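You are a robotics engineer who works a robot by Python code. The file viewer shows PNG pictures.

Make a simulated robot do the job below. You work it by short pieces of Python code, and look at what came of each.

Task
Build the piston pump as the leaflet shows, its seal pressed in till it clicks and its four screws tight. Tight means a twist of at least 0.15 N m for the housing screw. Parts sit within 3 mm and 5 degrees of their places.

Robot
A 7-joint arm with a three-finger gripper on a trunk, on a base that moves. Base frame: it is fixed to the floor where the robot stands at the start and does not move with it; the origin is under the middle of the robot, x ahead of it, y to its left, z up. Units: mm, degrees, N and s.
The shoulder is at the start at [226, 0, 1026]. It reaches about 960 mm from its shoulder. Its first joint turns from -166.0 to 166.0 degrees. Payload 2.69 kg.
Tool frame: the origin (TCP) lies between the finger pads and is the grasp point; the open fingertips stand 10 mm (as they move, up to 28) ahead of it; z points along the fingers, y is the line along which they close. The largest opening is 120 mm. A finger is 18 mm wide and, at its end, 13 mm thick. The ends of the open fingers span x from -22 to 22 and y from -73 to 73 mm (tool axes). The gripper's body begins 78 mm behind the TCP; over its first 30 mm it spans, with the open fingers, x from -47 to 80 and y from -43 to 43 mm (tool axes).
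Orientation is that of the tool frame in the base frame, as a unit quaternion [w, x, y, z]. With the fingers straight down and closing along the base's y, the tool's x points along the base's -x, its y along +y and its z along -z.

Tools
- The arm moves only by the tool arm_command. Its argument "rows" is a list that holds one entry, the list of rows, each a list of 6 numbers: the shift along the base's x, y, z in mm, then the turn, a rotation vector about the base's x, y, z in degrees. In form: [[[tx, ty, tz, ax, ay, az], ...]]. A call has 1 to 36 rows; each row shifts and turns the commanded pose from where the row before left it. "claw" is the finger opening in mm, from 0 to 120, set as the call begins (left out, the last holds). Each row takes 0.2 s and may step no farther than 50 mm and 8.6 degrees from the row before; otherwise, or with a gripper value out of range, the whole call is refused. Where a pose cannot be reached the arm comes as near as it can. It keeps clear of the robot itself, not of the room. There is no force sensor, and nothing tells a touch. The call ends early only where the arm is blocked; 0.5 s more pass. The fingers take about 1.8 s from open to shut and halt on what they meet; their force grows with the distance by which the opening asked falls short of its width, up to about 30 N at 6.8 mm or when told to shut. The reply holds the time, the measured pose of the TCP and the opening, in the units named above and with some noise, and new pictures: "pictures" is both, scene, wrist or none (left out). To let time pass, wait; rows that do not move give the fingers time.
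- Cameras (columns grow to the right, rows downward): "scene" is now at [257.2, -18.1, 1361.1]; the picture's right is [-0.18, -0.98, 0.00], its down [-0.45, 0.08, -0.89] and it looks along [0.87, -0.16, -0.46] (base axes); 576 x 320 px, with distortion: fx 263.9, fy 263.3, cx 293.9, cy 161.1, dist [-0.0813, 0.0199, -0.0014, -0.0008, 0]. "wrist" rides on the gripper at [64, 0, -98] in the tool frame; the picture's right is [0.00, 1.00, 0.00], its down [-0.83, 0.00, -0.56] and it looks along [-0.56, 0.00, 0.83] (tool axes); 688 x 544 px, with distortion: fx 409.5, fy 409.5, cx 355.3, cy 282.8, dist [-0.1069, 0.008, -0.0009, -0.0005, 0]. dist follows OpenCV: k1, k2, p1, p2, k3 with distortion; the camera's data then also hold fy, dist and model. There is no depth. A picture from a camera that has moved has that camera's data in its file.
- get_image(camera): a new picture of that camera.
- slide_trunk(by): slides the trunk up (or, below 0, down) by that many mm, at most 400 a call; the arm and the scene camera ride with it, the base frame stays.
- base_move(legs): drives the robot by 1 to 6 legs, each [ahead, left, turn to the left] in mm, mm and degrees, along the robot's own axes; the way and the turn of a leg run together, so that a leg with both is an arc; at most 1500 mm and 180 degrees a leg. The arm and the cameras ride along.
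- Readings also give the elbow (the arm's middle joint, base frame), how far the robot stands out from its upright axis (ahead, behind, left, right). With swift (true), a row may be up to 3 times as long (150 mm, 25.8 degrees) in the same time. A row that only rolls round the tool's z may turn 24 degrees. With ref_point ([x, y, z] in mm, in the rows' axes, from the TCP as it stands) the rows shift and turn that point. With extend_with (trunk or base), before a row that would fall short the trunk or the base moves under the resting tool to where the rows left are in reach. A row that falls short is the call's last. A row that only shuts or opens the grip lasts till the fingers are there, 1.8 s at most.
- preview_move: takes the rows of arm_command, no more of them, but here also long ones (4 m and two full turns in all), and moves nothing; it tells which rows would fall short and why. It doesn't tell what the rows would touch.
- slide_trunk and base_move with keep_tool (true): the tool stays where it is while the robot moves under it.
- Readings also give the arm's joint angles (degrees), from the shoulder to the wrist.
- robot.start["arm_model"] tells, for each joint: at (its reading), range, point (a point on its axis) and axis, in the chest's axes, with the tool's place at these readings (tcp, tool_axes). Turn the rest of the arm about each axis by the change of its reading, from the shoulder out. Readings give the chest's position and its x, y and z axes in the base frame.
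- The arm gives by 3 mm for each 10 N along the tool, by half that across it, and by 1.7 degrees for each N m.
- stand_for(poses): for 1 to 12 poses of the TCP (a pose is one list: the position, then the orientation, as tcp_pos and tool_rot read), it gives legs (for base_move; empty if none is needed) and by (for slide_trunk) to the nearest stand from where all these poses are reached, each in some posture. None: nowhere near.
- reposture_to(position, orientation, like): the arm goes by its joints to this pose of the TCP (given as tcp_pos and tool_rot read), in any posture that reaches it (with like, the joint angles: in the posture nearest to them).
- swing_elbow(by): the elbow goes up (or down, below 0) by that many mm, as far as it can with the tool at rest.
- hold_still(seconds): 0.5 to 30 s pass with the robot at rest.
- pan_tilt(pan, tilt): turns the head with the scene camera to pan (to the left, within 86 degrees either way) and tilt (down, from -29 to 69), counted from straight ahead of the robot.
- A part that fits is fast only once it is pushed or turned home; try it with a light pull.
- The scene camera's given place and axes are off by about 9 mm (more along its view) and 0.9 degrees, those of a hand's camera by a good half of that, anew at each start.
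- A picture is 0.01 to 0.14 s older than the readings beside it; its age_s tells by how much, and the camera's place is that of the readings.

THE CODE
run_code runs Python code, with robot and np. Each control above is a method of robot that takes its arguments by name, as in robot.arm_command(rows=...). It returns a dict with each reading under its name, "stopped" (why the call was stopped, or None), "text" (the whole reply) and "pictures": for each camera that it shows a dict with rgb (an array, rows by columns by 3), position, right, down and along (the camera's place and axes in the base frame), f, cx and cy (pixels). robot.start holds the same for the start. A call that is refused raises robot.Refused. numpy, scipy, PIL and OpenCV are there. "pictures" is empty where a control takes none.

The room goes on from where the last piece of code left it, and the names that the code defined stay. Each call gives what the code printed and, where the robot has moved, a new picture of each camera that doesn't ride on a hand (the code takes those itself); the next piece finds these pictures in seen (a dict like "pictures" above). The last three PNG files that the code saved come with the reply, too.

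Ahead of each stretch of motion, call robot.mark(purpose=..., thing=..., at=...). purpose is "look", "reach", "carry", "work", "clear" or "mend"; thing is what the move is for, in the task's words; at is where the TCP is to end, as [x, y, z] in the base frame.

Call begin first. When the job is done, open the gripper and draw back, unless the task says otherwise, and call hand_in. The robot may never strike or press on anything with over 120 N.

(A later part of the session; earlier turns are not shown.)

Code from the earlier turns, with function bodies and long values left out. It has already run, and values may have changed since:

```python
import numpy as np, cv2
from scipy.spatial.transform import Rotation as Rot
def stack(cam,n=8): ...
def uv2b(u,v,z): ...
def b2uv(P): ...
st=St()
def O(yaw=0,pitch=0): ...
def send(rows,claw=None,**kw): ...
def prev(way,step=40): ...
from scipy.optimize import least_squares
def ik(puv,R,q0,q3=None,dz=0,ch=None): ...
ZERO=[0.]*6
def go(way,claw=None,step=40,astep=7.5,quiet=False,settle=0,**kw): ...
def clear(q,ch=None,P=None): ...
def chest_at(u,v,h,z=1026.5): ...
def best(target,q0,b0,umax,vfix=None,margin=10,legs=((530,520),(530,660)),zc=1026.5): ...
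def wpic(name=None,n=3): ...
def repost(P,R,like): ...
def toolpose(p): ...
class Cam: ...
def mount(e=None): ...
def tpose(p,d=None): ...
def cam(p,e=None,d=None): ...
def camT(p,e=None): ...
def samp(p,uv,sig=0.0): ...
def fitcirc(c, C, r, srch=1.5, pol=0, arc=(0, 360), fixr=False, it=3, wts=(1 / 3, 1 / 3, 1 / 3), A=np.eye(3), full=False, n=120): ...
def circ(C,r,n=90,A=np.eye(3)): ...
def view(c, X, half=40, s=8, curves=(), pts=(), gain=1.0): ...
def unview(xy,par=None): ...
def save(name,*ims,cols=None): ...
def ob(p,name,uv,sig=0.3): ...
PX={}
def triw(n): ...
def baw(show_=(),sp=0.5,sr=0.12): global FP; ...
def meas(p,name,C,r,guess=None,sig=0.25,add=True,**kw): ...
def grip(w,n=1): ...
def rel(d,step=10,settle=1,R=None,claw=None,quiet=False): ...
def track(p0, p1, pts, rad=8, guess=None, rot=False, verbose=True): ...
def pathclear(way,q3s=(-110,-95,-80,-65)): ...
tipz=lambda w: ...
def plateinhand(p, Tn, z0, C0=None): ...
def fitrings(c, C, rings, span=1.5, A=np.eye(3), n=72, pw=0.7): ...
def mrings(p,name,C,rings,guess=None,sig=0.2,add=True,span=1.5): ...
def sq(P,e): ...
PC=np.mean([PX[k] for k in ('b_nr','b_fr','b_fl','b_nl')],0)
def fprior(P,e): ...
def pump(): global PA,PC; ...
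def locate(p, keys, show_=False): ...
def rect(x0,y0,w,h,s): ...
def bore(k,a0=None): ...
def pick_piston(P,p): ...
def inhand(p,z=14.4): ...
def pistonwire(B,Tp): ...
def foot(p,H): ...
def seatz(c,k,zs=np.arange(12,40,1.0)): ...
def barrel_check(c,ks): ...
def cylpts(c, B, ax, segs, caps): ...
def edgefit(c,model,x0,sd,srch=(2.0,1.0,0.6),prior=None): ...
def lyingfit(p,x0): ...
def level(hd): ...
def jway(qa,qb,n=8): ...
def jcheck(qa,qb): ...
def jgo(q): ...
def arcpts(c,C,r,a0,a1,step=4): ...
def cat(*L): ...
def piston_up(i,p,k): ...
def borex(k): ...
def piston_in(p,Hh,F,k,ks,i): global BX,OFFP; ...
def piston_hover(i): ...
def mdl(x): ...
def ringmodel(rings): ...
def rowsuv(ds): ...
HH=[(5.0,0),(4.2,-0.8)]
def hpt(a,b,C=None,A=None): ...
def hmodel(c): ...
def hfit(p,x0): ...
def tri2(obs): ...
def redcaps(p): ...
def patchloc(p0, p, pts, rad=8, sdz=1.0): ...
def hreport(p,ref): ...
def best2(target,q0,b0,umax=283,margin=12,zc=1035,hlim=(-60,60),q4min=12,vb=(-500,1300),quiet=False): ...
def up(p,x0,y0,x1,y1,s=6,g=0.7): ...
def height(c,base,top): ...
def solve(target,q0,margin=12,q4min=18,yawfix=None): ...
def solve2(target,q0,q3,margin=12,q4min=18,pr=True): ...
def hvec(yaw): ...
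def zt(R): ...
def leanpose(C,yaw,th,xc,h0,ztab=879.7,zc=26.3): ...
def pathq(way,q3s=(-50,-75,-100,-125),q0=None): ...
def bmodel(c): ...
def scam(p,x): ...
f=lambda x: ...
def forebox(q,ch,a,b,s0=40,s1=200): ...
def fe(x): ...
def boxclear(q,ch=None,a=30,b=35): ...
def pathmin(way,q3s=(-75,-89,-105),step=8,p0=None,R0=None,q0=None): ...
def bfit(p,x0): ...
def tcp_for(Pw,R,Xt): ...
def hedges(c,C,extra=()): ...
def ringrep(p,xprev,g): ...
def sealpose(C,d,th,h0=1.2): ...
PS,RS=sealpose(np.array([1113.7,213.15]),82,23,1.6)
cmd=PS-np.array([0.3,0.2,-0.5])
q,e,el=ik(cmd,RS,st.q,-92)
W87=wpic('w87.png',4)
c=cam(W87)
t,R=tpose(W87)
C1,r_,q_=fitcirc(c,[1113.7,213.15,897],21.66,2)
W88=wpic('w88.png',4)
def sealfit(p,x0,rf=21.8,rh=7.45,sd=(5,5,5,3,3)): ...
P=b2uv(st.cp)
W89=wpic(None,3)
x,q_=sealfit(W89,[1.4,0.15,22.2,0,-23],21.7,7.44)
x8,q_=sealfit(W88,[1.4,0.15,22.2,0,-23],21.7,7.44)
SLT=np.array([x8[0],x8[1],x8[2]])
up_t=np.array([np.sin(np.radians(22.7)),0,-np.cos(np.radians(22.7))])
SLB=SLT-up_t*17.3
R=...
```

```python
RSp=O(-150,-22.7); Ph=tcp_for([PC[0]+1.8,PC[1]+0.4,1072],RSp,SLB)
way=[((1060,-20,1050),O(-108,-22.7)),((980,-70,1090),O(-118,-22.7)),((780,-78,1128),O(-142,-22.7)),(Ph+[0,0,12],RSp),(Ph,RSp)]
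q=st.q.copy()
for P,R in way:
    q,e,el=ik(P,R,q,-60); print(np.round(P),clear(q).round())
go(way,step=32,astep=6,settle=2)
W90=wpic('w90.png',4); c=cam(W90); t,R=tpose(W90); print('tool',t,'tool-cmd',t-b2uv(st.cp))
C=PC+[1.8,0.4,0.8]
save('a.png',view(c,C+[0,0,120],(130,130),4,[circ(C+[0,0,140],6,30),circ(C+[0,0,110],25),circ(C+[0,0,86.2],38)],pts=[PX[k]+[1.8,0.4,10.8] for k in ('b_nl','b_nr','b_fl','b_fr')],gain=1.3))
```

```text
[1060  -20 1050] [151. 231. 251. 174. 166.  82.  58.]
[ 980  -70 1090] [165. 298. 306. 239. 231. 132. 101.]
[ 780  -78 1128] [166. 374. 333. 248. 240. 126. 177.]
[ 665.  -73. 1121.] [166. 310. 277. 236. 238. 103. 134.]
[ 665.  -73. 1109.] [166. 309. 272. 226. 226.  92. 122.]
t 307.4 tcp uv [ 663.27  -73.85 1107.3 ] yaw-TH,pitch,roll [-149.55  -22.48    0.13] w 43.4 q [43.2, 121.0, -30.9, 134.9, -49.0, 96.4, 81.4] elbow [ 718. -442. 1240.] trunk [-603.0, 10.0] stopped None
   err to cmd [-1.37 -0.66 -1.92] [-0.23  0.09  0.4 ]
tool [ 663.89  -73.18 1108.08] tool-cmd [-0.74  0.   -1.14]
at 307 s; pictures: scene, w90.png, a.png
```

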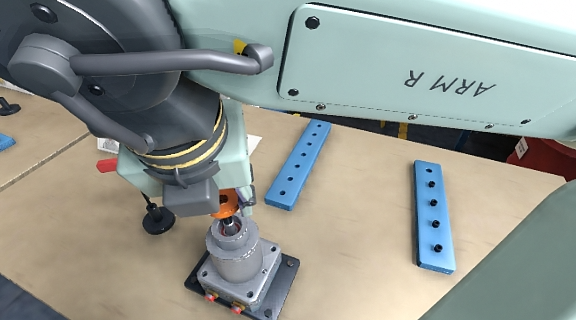

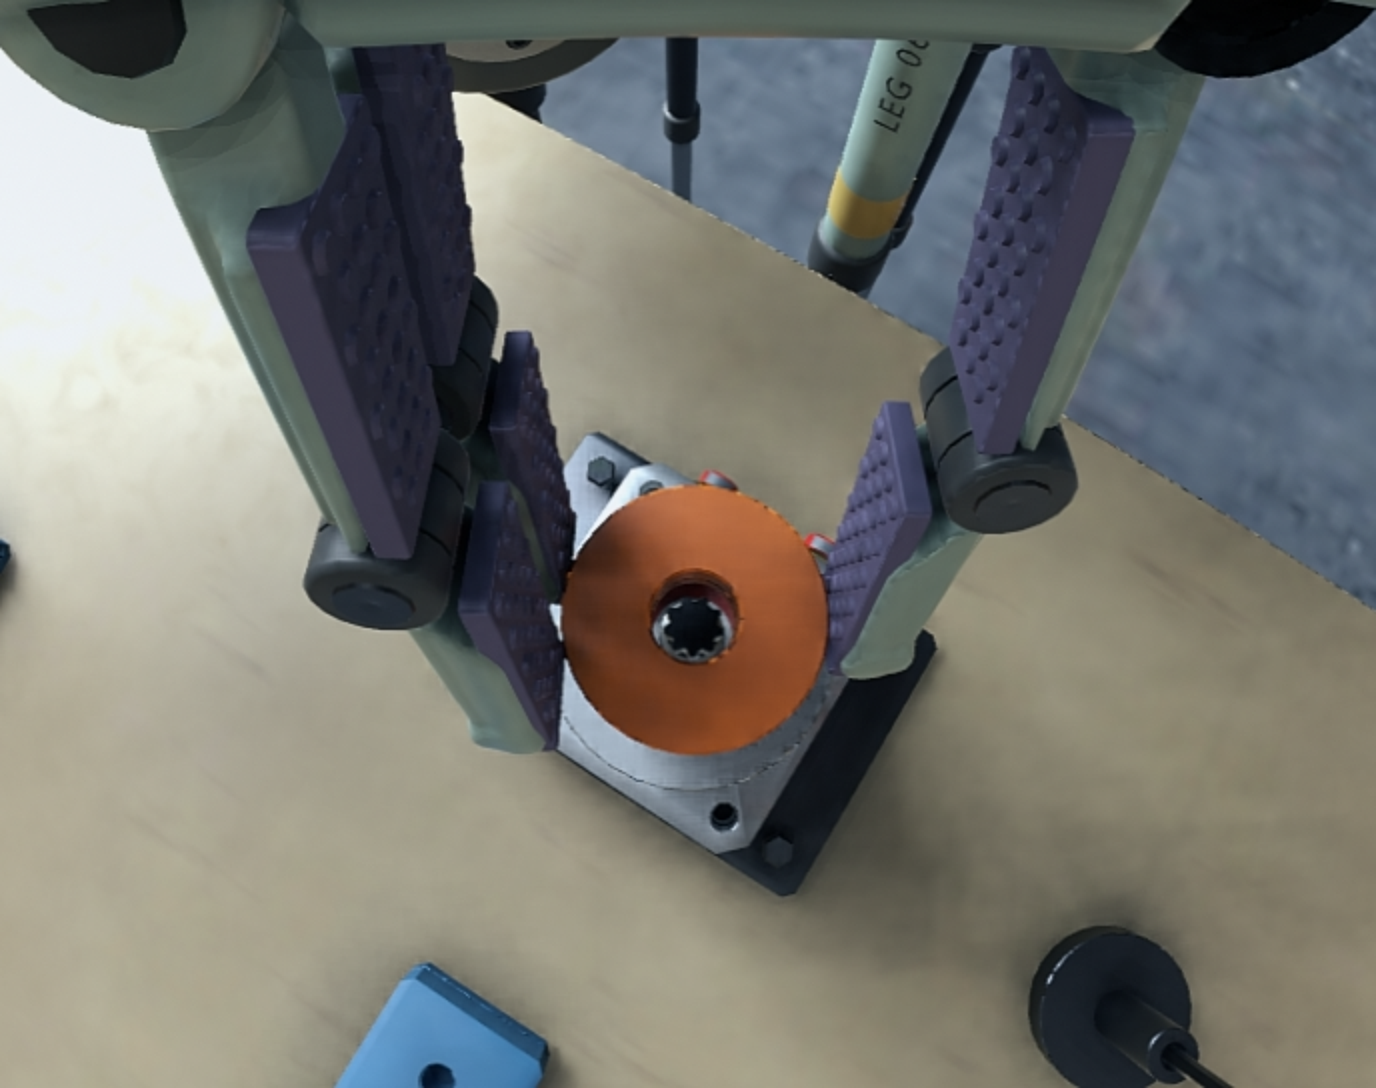

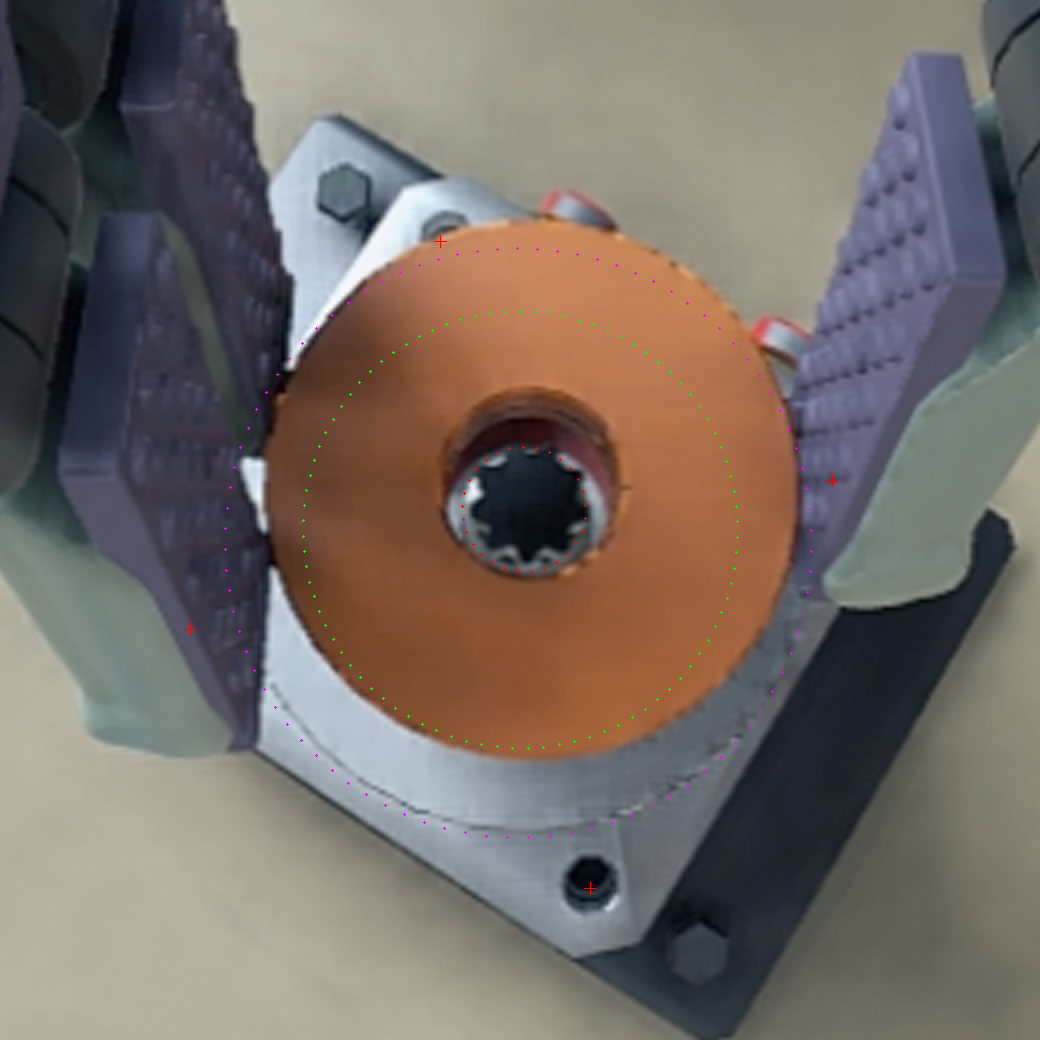

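```python
def sealpose_fit(p,x0):
    m=ringmodel([(21.7,0,0,360),(7.44,0,-70,70),(7.44,0,130,230),(7.44,17.3,125,235)]); x,q=edgefit(camT(p),m,x0,[5,5,.3,3,3],srch=(0.8,0.5,0.4)); return x,q,m
ims=[]
for p in (W88,W89,W90):
    x,q_,m=sealpose_fit(p,[1.44,0.13,22.2,0,-22.7]); p['sx']=x; print(x,q_); ims.append(view(camT(p),[1,0,24],(32,32),9,[m(x)[0]],gain=1.4))
t,R=tpose(W90); c=cam(W90); x=W90['sx']; Rr=Rot.from_rotvec(np.radians([x[3],x[4],0])); Bs=t+R@(x[:3]+Rr.apply([0,0,17.3])); print('bottom',Bs,'tilt',np.degrees(R@Rr.apply([0,0,-1]))[:2])
St_,s=fitrings(c,PC+[1.8,0.4,140.6],[(5.3,0)],1.5); print('shaft top',St_,'seal - shaft',Bs-St_)
ims.append(view(c,St_,(32,32),9,[circ(St_,6,30),circ(St_-[0,0,21.5],7,30)],gain=1.4)); save('a.png',*ims,cols=2)
```

```text
[  1.39   0.25  22.03   0.45 -21.96] 0.15664976148133297
[  2.02   0.32  21.57   0.36 -23.18] 0.16198954437835733
[  2.01   0.23  21.39   0.33 -22.13] 0.15458948715165266
bottom [ 672.81  -68.2  1071.8 ] tilt [-0.29 -0.43]
shaft top [ 672.82  -67.88 1061.61] seal - shaft [-0.   -0.32 10.19]
at 307 s; pictures: a.png
```

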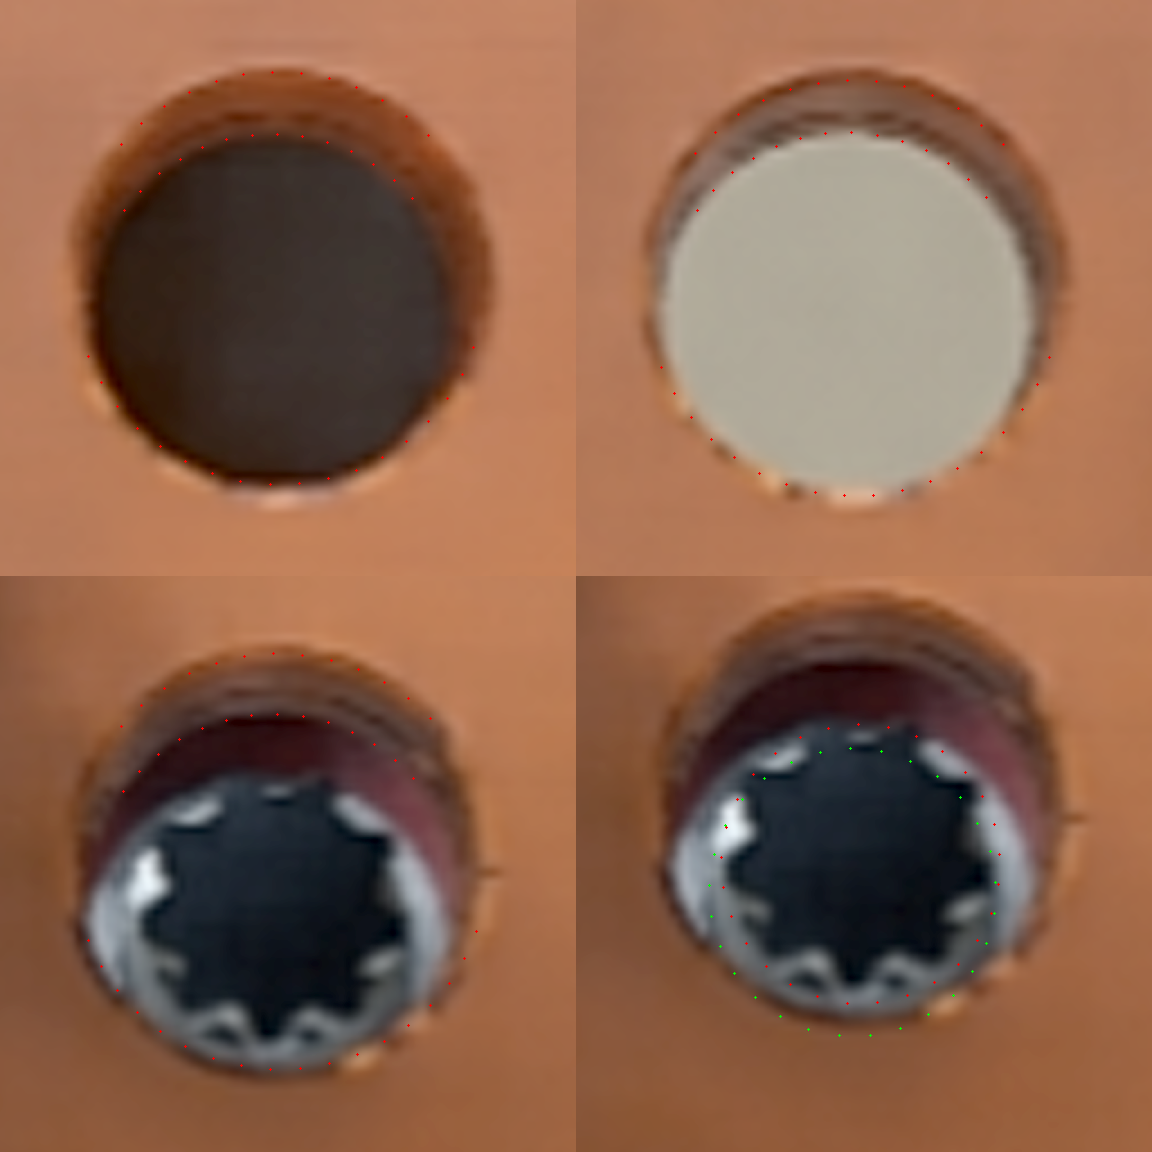

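```python
P=b2uv(st.cp)
go([(P+[-0.3,0.1,-27],RSp)],step=6,settle=2)
W91=wpic('w91.png',4); c=cam(W91); t,R=tpose(W91); print('tool-cmd',t-b2uv(st.cp))
x,q_=sealfit(W91,W90['sx'],21.7,7.44,sd=(5,5,.3,1,1)); print(x,q_)
Rr=Rot.from_rotvec(np.radians([x[3],x[4],0])); Ts=t+R@x[:3]; print('seal top',Ts)
save('a.png',view(c,Ts,(36,36),12,[circ(Ts,7.44,40),circ([Ts[0],Ts[1],1061.6],6,40)],gain=1.6))
```

```text
t 309.1 tcp uv [ 663.4   -71.43 1081.1 ] yaw-TH,pitch,roll [-150.17  -22.54    0.15] w 43.4 q [39.9, 118.1, -33.3, 138.9, -51.9, 96.5, 85.8] elbow [ 739. -433. 1219.] trunk [-603.0, 10.0] stopped None
   err to cmd [-0.93  1.65 -1.12] [-0.21  0.03 -0.23]
tool-cmd [-0.7   0.61 -0.9 ]
[  2.16   0.51  21.98   4.37 -26.97] 0.13501820472830067
seal top [ 672.95  -67.74 1061.86]
at 309 s; pictures: scene, w91.png, a.png
```

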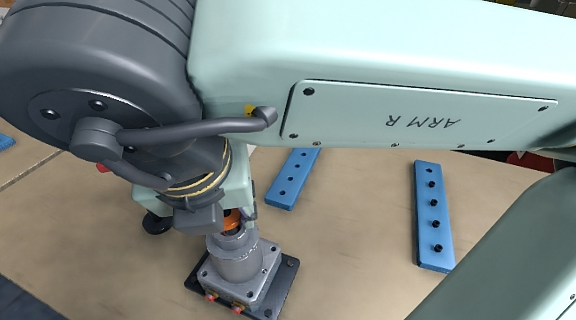

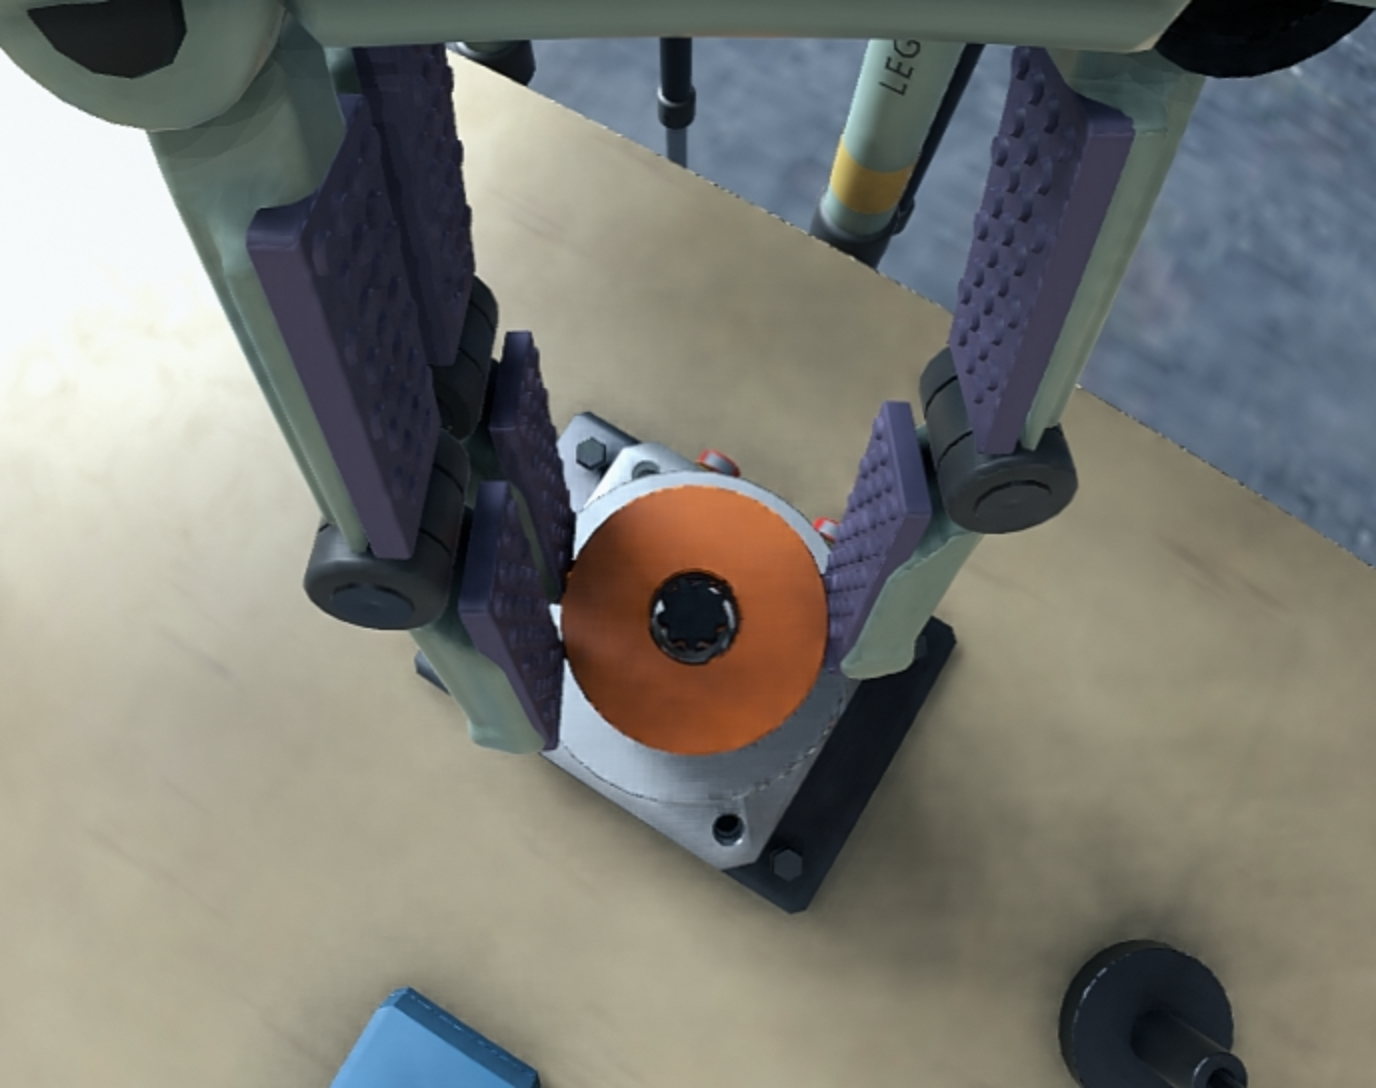

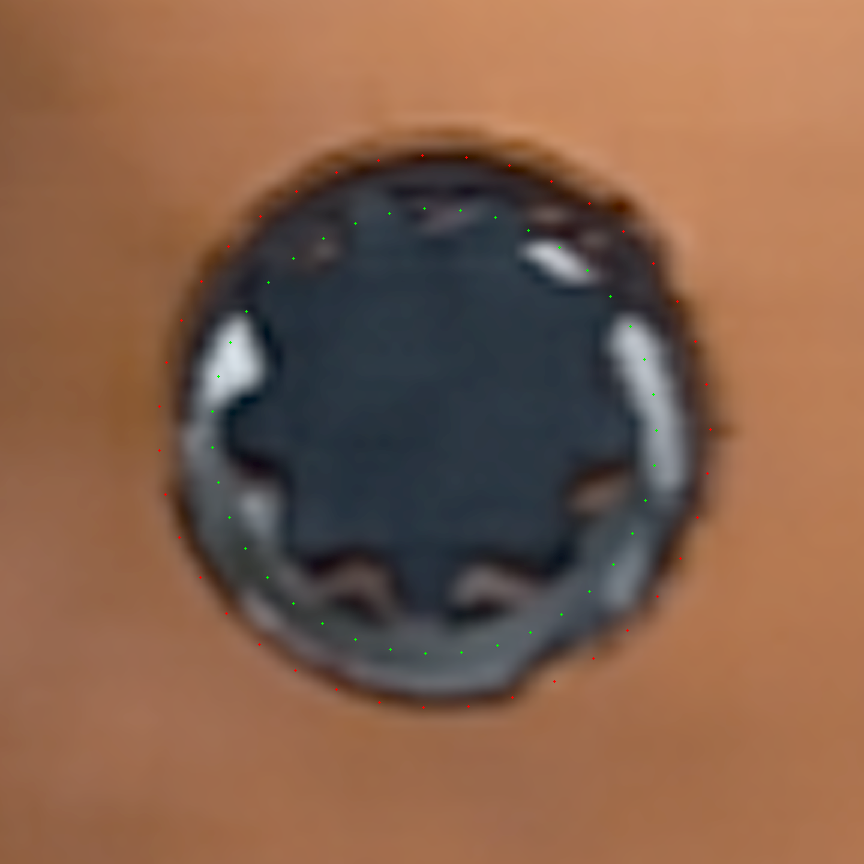

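```python
P=b2uv(st.cp)
go([(P+[-0.45,-0.3,-3],RSp),(P+[-0.45,-0.3,-16.3],RSp)],step=3.5,settle=2)
W92=wpic('w92.png',4); c=cam(W92); t,R=tpose(W92); print('tool-cmd',t-b2uv(st.cp))
C1,r_,q_=fitcirc(camT(W92),W90['sx'][:3],21.7,1.5,A=Rot.from_rotvec(np.radians([0,-22.4,0])).as_matrix()); print(C1,r_,q_,'top',t+R@C1)
C1,r_,q_=fitcirc(camT(W91),W90['sx'][:3],21.7,1.5,A=Rot.from_rotvec(np.radians([0,-22.4,0])).as_matrix()); print(C1,r_,q_)
S13=stack('scene',5); save('a.png',up(S13,190,170,290,270,9))
```

```text
t 310.8 tcp uv [ 662.42  -71.25 1066.1 ] yaw-TH,pitch,roll [-150.15  -22.51    0.27] w 43.4 q [40.2, 117.5, -34.6, 141.4, -52.9, 94.7, 86.8] elbow [ 738. -439. 1217.] trunk [-603.0, 10.0] stopped None
   err to cmd [-1.46  2.13  0.18] [-0.31 -0.01 -0.25]
tool-cmd [-0.78  0.59 -0.26]
[ 2.09  0.32 21.43] 21.717293335215718 0.06481559977227354 top [ 672.08  -68.04 1046.67]
[ 2.11  0.3  21.44] 21.703476408680075 0.04525759160654957
at 311 s; pictures: scene, w92.png, a.png
```

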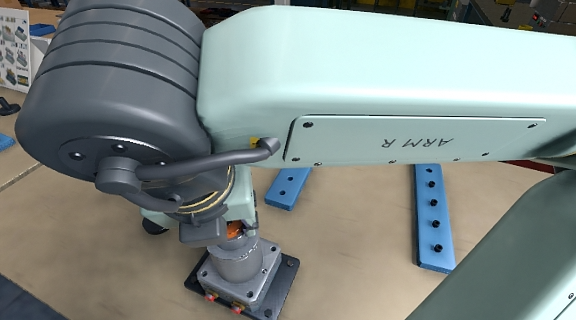

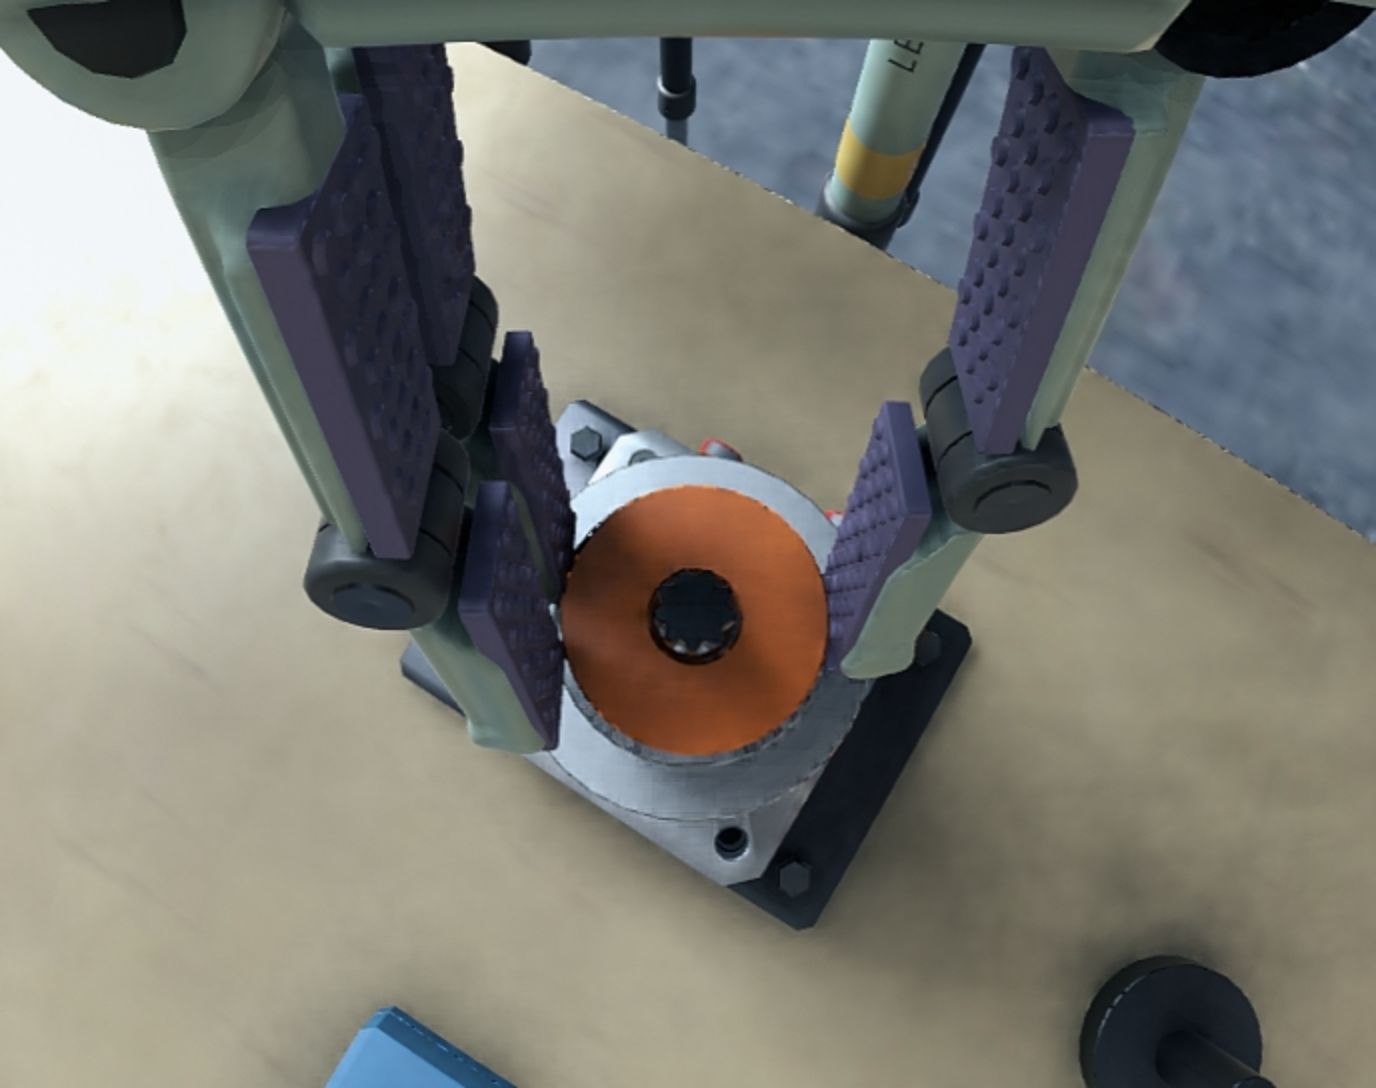

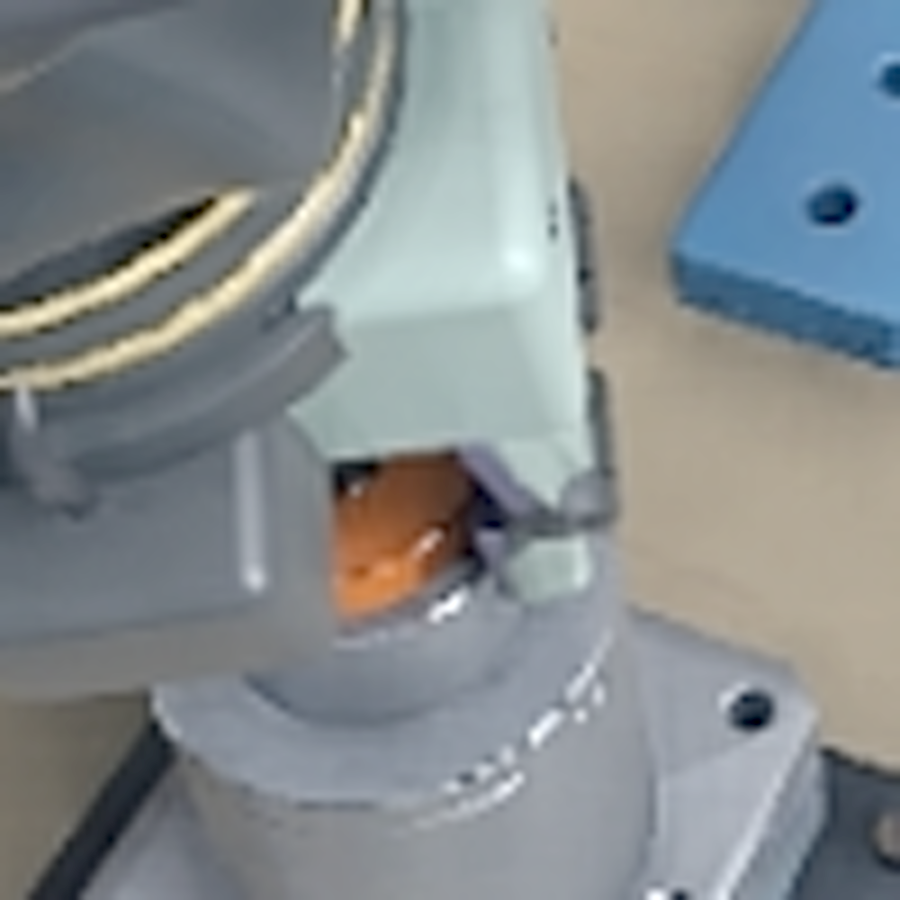

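```python
robot.mark(purpose='reach',thing='seal',at=list(map(float,uv2b(672.3,-68.1,1072))))
RSv=O(-150,0)
way=[((667,-71,1070),O(-150,-15)),((672.9,-68.6,1076),RSv)]
prev(way)
send([ZERO,ZERO],claw=60)
go(way,step=10,astep=6,settle=2)
W93=wpic('w93.png',4); c=cam(W93); t,R=tpose(W93); print('tool',t,'tool-cmd',t-b2uv(st.cp))
S14=stack('scene',5); save('a.png',up(S14,190,180,280,270,10))
```

```text
5 every row is in reach
t 313.3 tcp uv [ 672.31  -66.66 1076.  ] yaw-TH,pitch,roll [-150.16   -0.18    0.19] w 59.6 q [34.4, 118.6, -47.8, 127.2, -41.5, 100.5, 78.4] elbow [ 758. -407. 1219.] trunk [-603.0, 10.0] stopped None
   err to cmd [-0.59  1.94  0.  ] [-0.03 -0.25 -0.16]
tool [ 672.43  -67.94 1075.7 ] tool-cmd [-0.47  0.66 -0.3 ]
at 313 s; pictures: scene, w93.png, a.png
```

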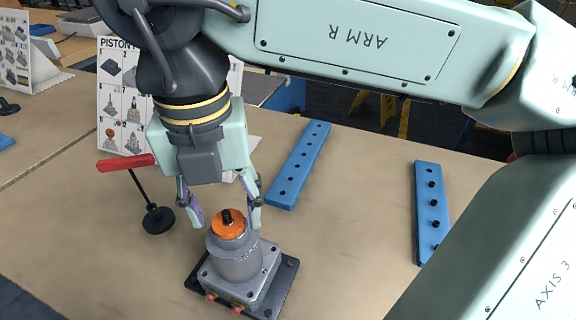

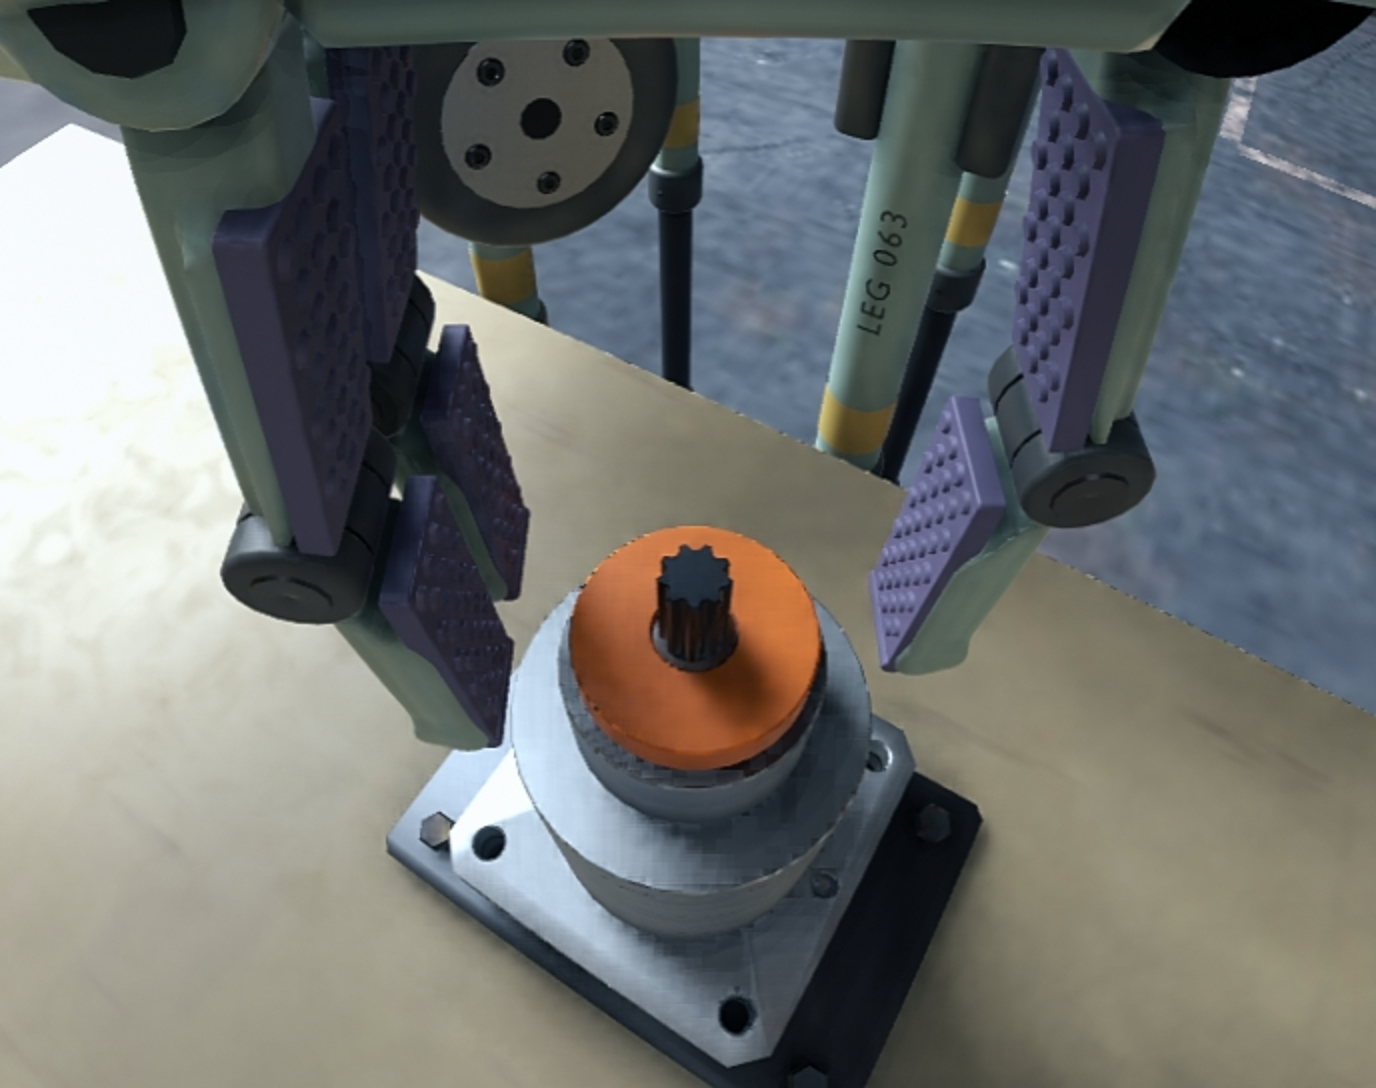

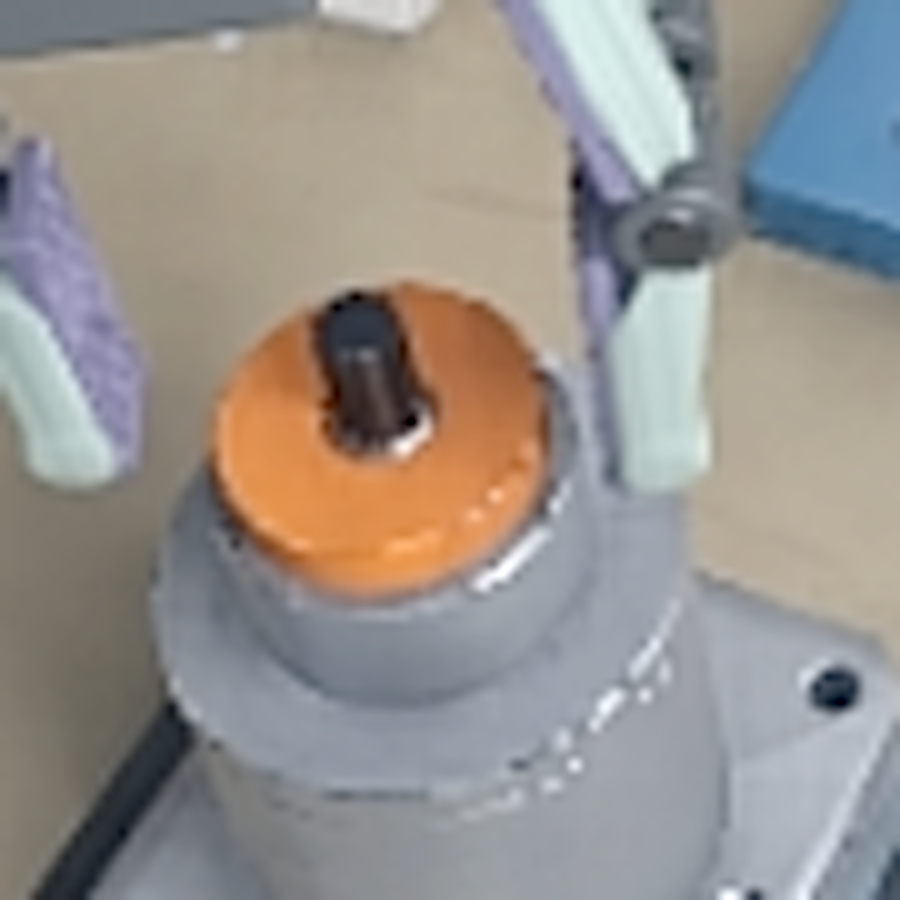

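```python
HOLES={k:PX['b_'+k]-PC+[0,0,10] for k in ('nr','nl','fl','fr')}
def pumploc(p,keys,g=(1.2,0.6,0.6),sdz=1.0,pr=True):
    c=cam(p); uv=[]; g=np.array(g,float)
    for k in keys: C2,s=fitrings(c,PC+g+HOLES[k],HH,2.0); uv.append(c.proj(C2))
    X=np.array([HOLES[k] for k in keys])
    f=lambda x:np.r_[(c.proj(PC+x[:3]+Rot.from_euler('z',x[3],degrees=True).apply(X))-np.array(uv)).ravel()/0.2,(x-np.r_[g,0])/[2,2,sdz,0.3]]
    s=least_squares(f,np.r_[g,0])
    if pr: print('pump offset',s.x,'res px',(np.abs(s.fun[:-4]).max()*0.2).round(2))
    return s.x
def sealheight(p,C):
    c=cam(p); a0=np.degrees(np.arctan2(c.t[1]-C[1],c.t[0]-C[0]))
    def m(x):
        P=[];N=[]
        for r,z,a,b in ((21.7,x[0],a0+110,a0+160),(21.7,x[0],a0-160,a0-110),(21.8,x[0]-x[1],a0-50,a0+50),(7.6,x[0],a0-70,a0+70)):
            th=np.radians(np.arange(a,b,3.0)); e=np.c_[np.cos(th),np.sin(th),np.zeros(len(th))]; P.append(e*r+C+[x[2],x[3],110.6+z]); N.append(e)
        return np.concatenate(P),np.concatenate(N)
    x,q=edgefit(c,m,[11.5,8.5,0,0],[3,2,0.1,0.1],srch=(1.5,0.8,0.5,0.4)); return x,q,m
px_=pumploc(W93,['fr','fl','nl']); C=PC+px_[:3]
xs2,q2=edgefit(cam(W93),hedges(cam(W93),PC),px_[:3],[.3,.3,.3],srch=(0.6,0.4)); print(xs2)
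x,q_,m=sealheight(W93,C); print('seal top above neck, flange thickness',x,q_)
c=cam(W93); save('a.png',view(c,C+[0,0,115],(85,85),6,[m(x)[0],circ(C+[0,0,110.3],25)],gain=1.4),view(c,C+[0,0,115],(85,85),6,gain=1.6))
```

```text
pump offset [ 0.79  0.12  1.04 -0.51] res px 0.21
[0.47 0.08 0.88]
seal top above neck, flange thickness [10.84  8.32 -0.02  0.33] 0.11472575172246545
at 313 s; pictures: none, as the robot has not moved
```

View a.png

```text
The path a.png is not an absolute path, it should start with `/`. Maybe you meant /a.png?
```

```python
save('b.png',view(c,C+[0,0,115],(85,85),5,[m(x)[0],circ(C+[0,0,110.3],25)],gain=1.4),view(c,C+[0,0,115],(85,85),5,gain=1.6))
```

```text
at 313 s; pictures: b.png
```

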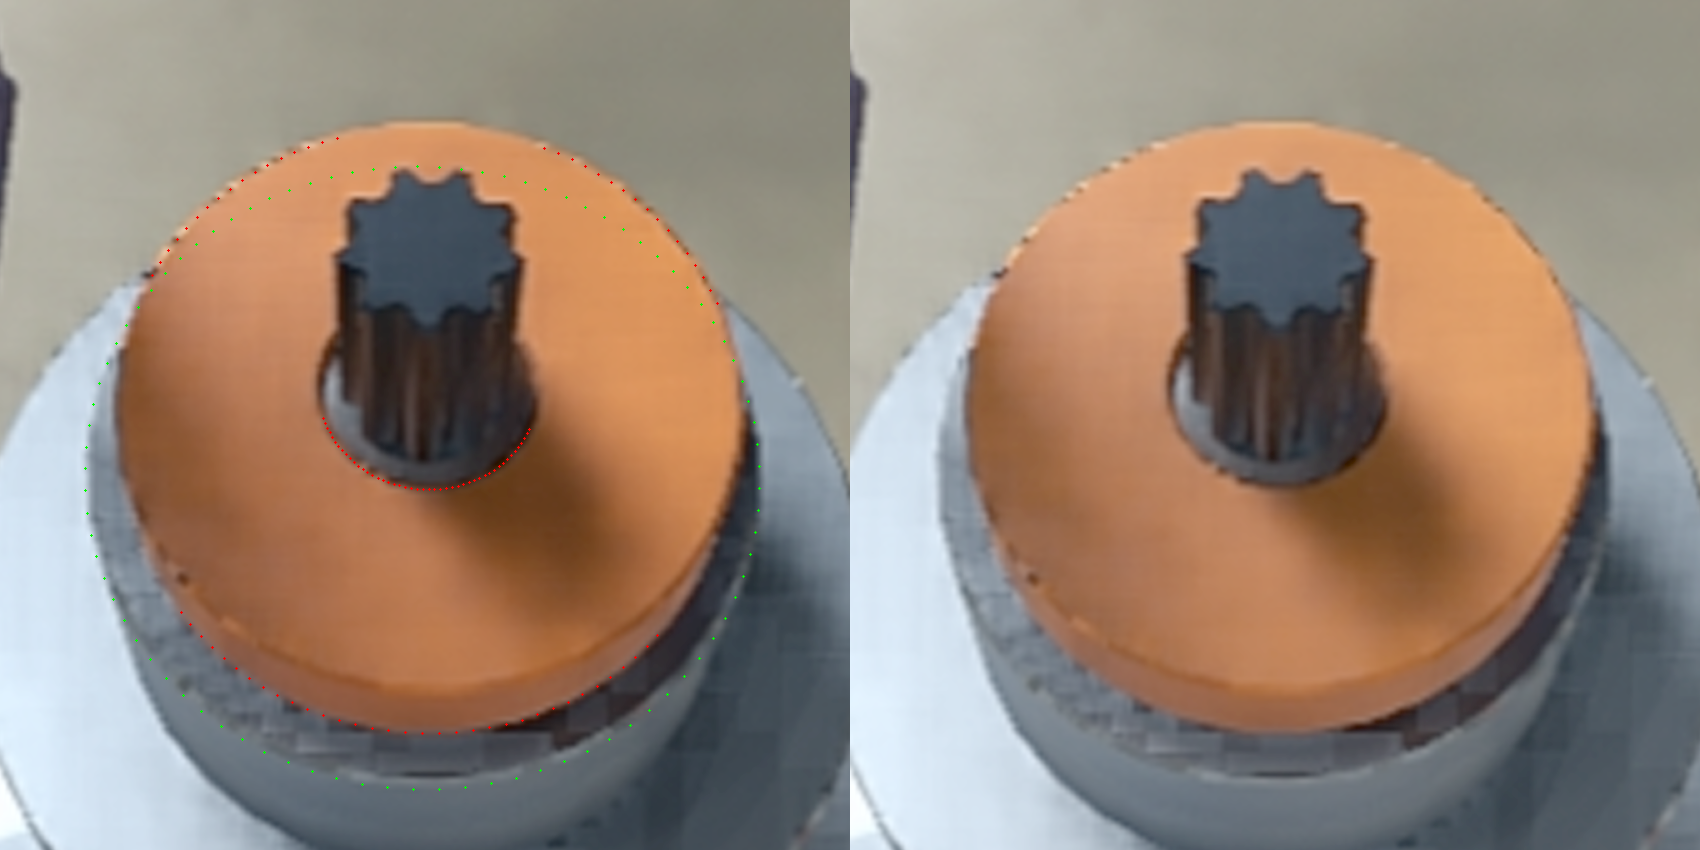

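```python
robot.mark(purpose='work',thing='seal',at=list(map(float,uv2b(672.3,-68.5,1069))))
send(rowsuv([(-0.2,-0.5,0)])+[ZERO]*3,claw=20); print(st.w)
W94=wpic(None,3); p94=pumploc(W94,['fr','fl','nl'],px_[:3])
def press_step(dz,ref):
    rel([0,0,-dz],step=2.5,settle=2,quiet=True); p=wpic(None,3); t,R=tpose(p)
    d=track(ref,p,[C+HOLES['fr'],C+HOLES['fl']],rad=7,verbose=False); tz=tpose(ref)[0][2]+b2uv(p['cp']-ref['cp'])[2]+d[2]
    print('cmd z',b2uv(st.cp)[2].round(1),'read z',st.p[2],'tracked z',tz.round(2),'lag',d.round(2),'w',st.w); return p
W95=press_step(9.5,W94)
save('a.png',view(cam(W94),C+[0,0,115],(110,110),4,gain=1.4),view(cam(W95),C+[0,0,115],(110,110),4,gain=1.4))
```

```text
19.9
pump offset [ 0.66 -0.04  1.   -0.52] res px 0.23
cmd z 1066.5 read z 1070.9 tracked z 1071.62 lag [ 0.13 -0.72  5.42] w 19.6
at 316 s; pictures: scene, a.png
```

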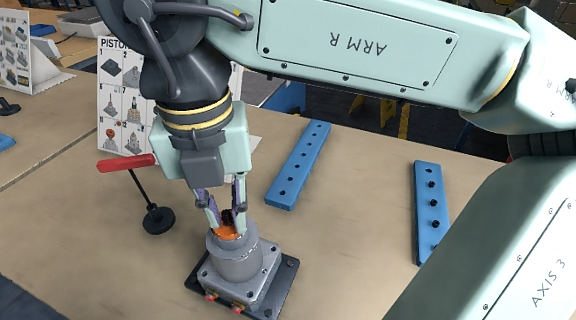

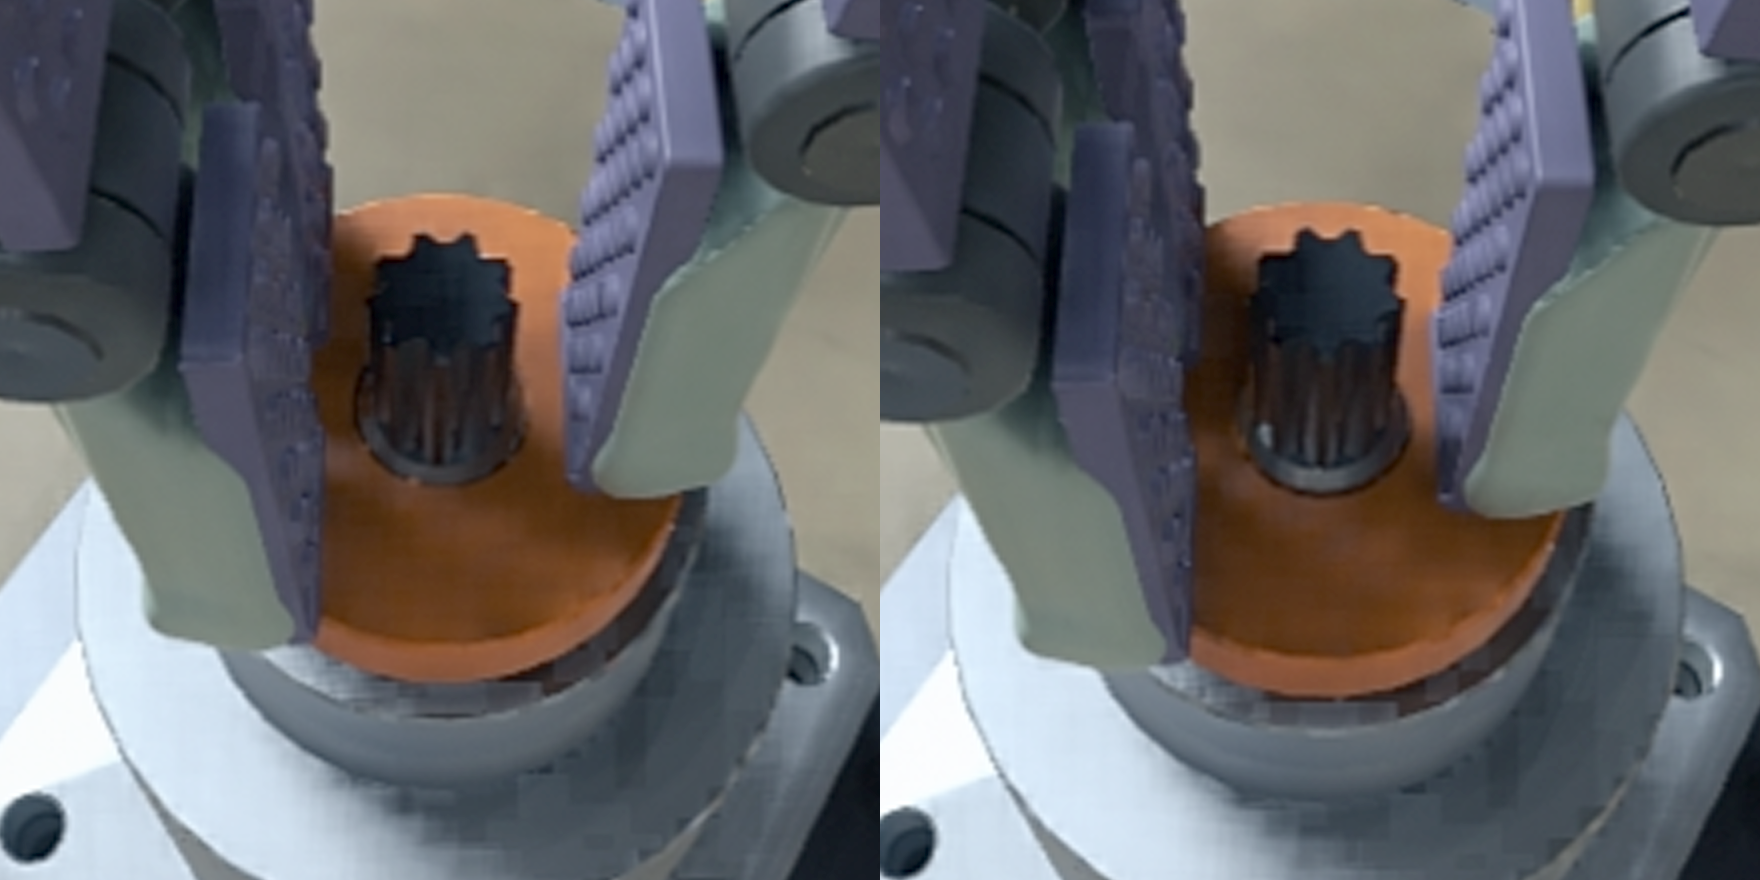

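```python
W96=press_step(5,W94)
save('a.png',view(cam(W95),C+[0,0,115],(110,110),4,gain=1.4),view(cam(W96),C+[0,0,115],(110,110),4,gain=1.4))
```

```text
cmd z 1061.5 read z 1070.9 tracked z 1071.66 lag [ 0.26 -0.57 10.47] w 19.6
at 318 s; pictures: scene, a.png
```

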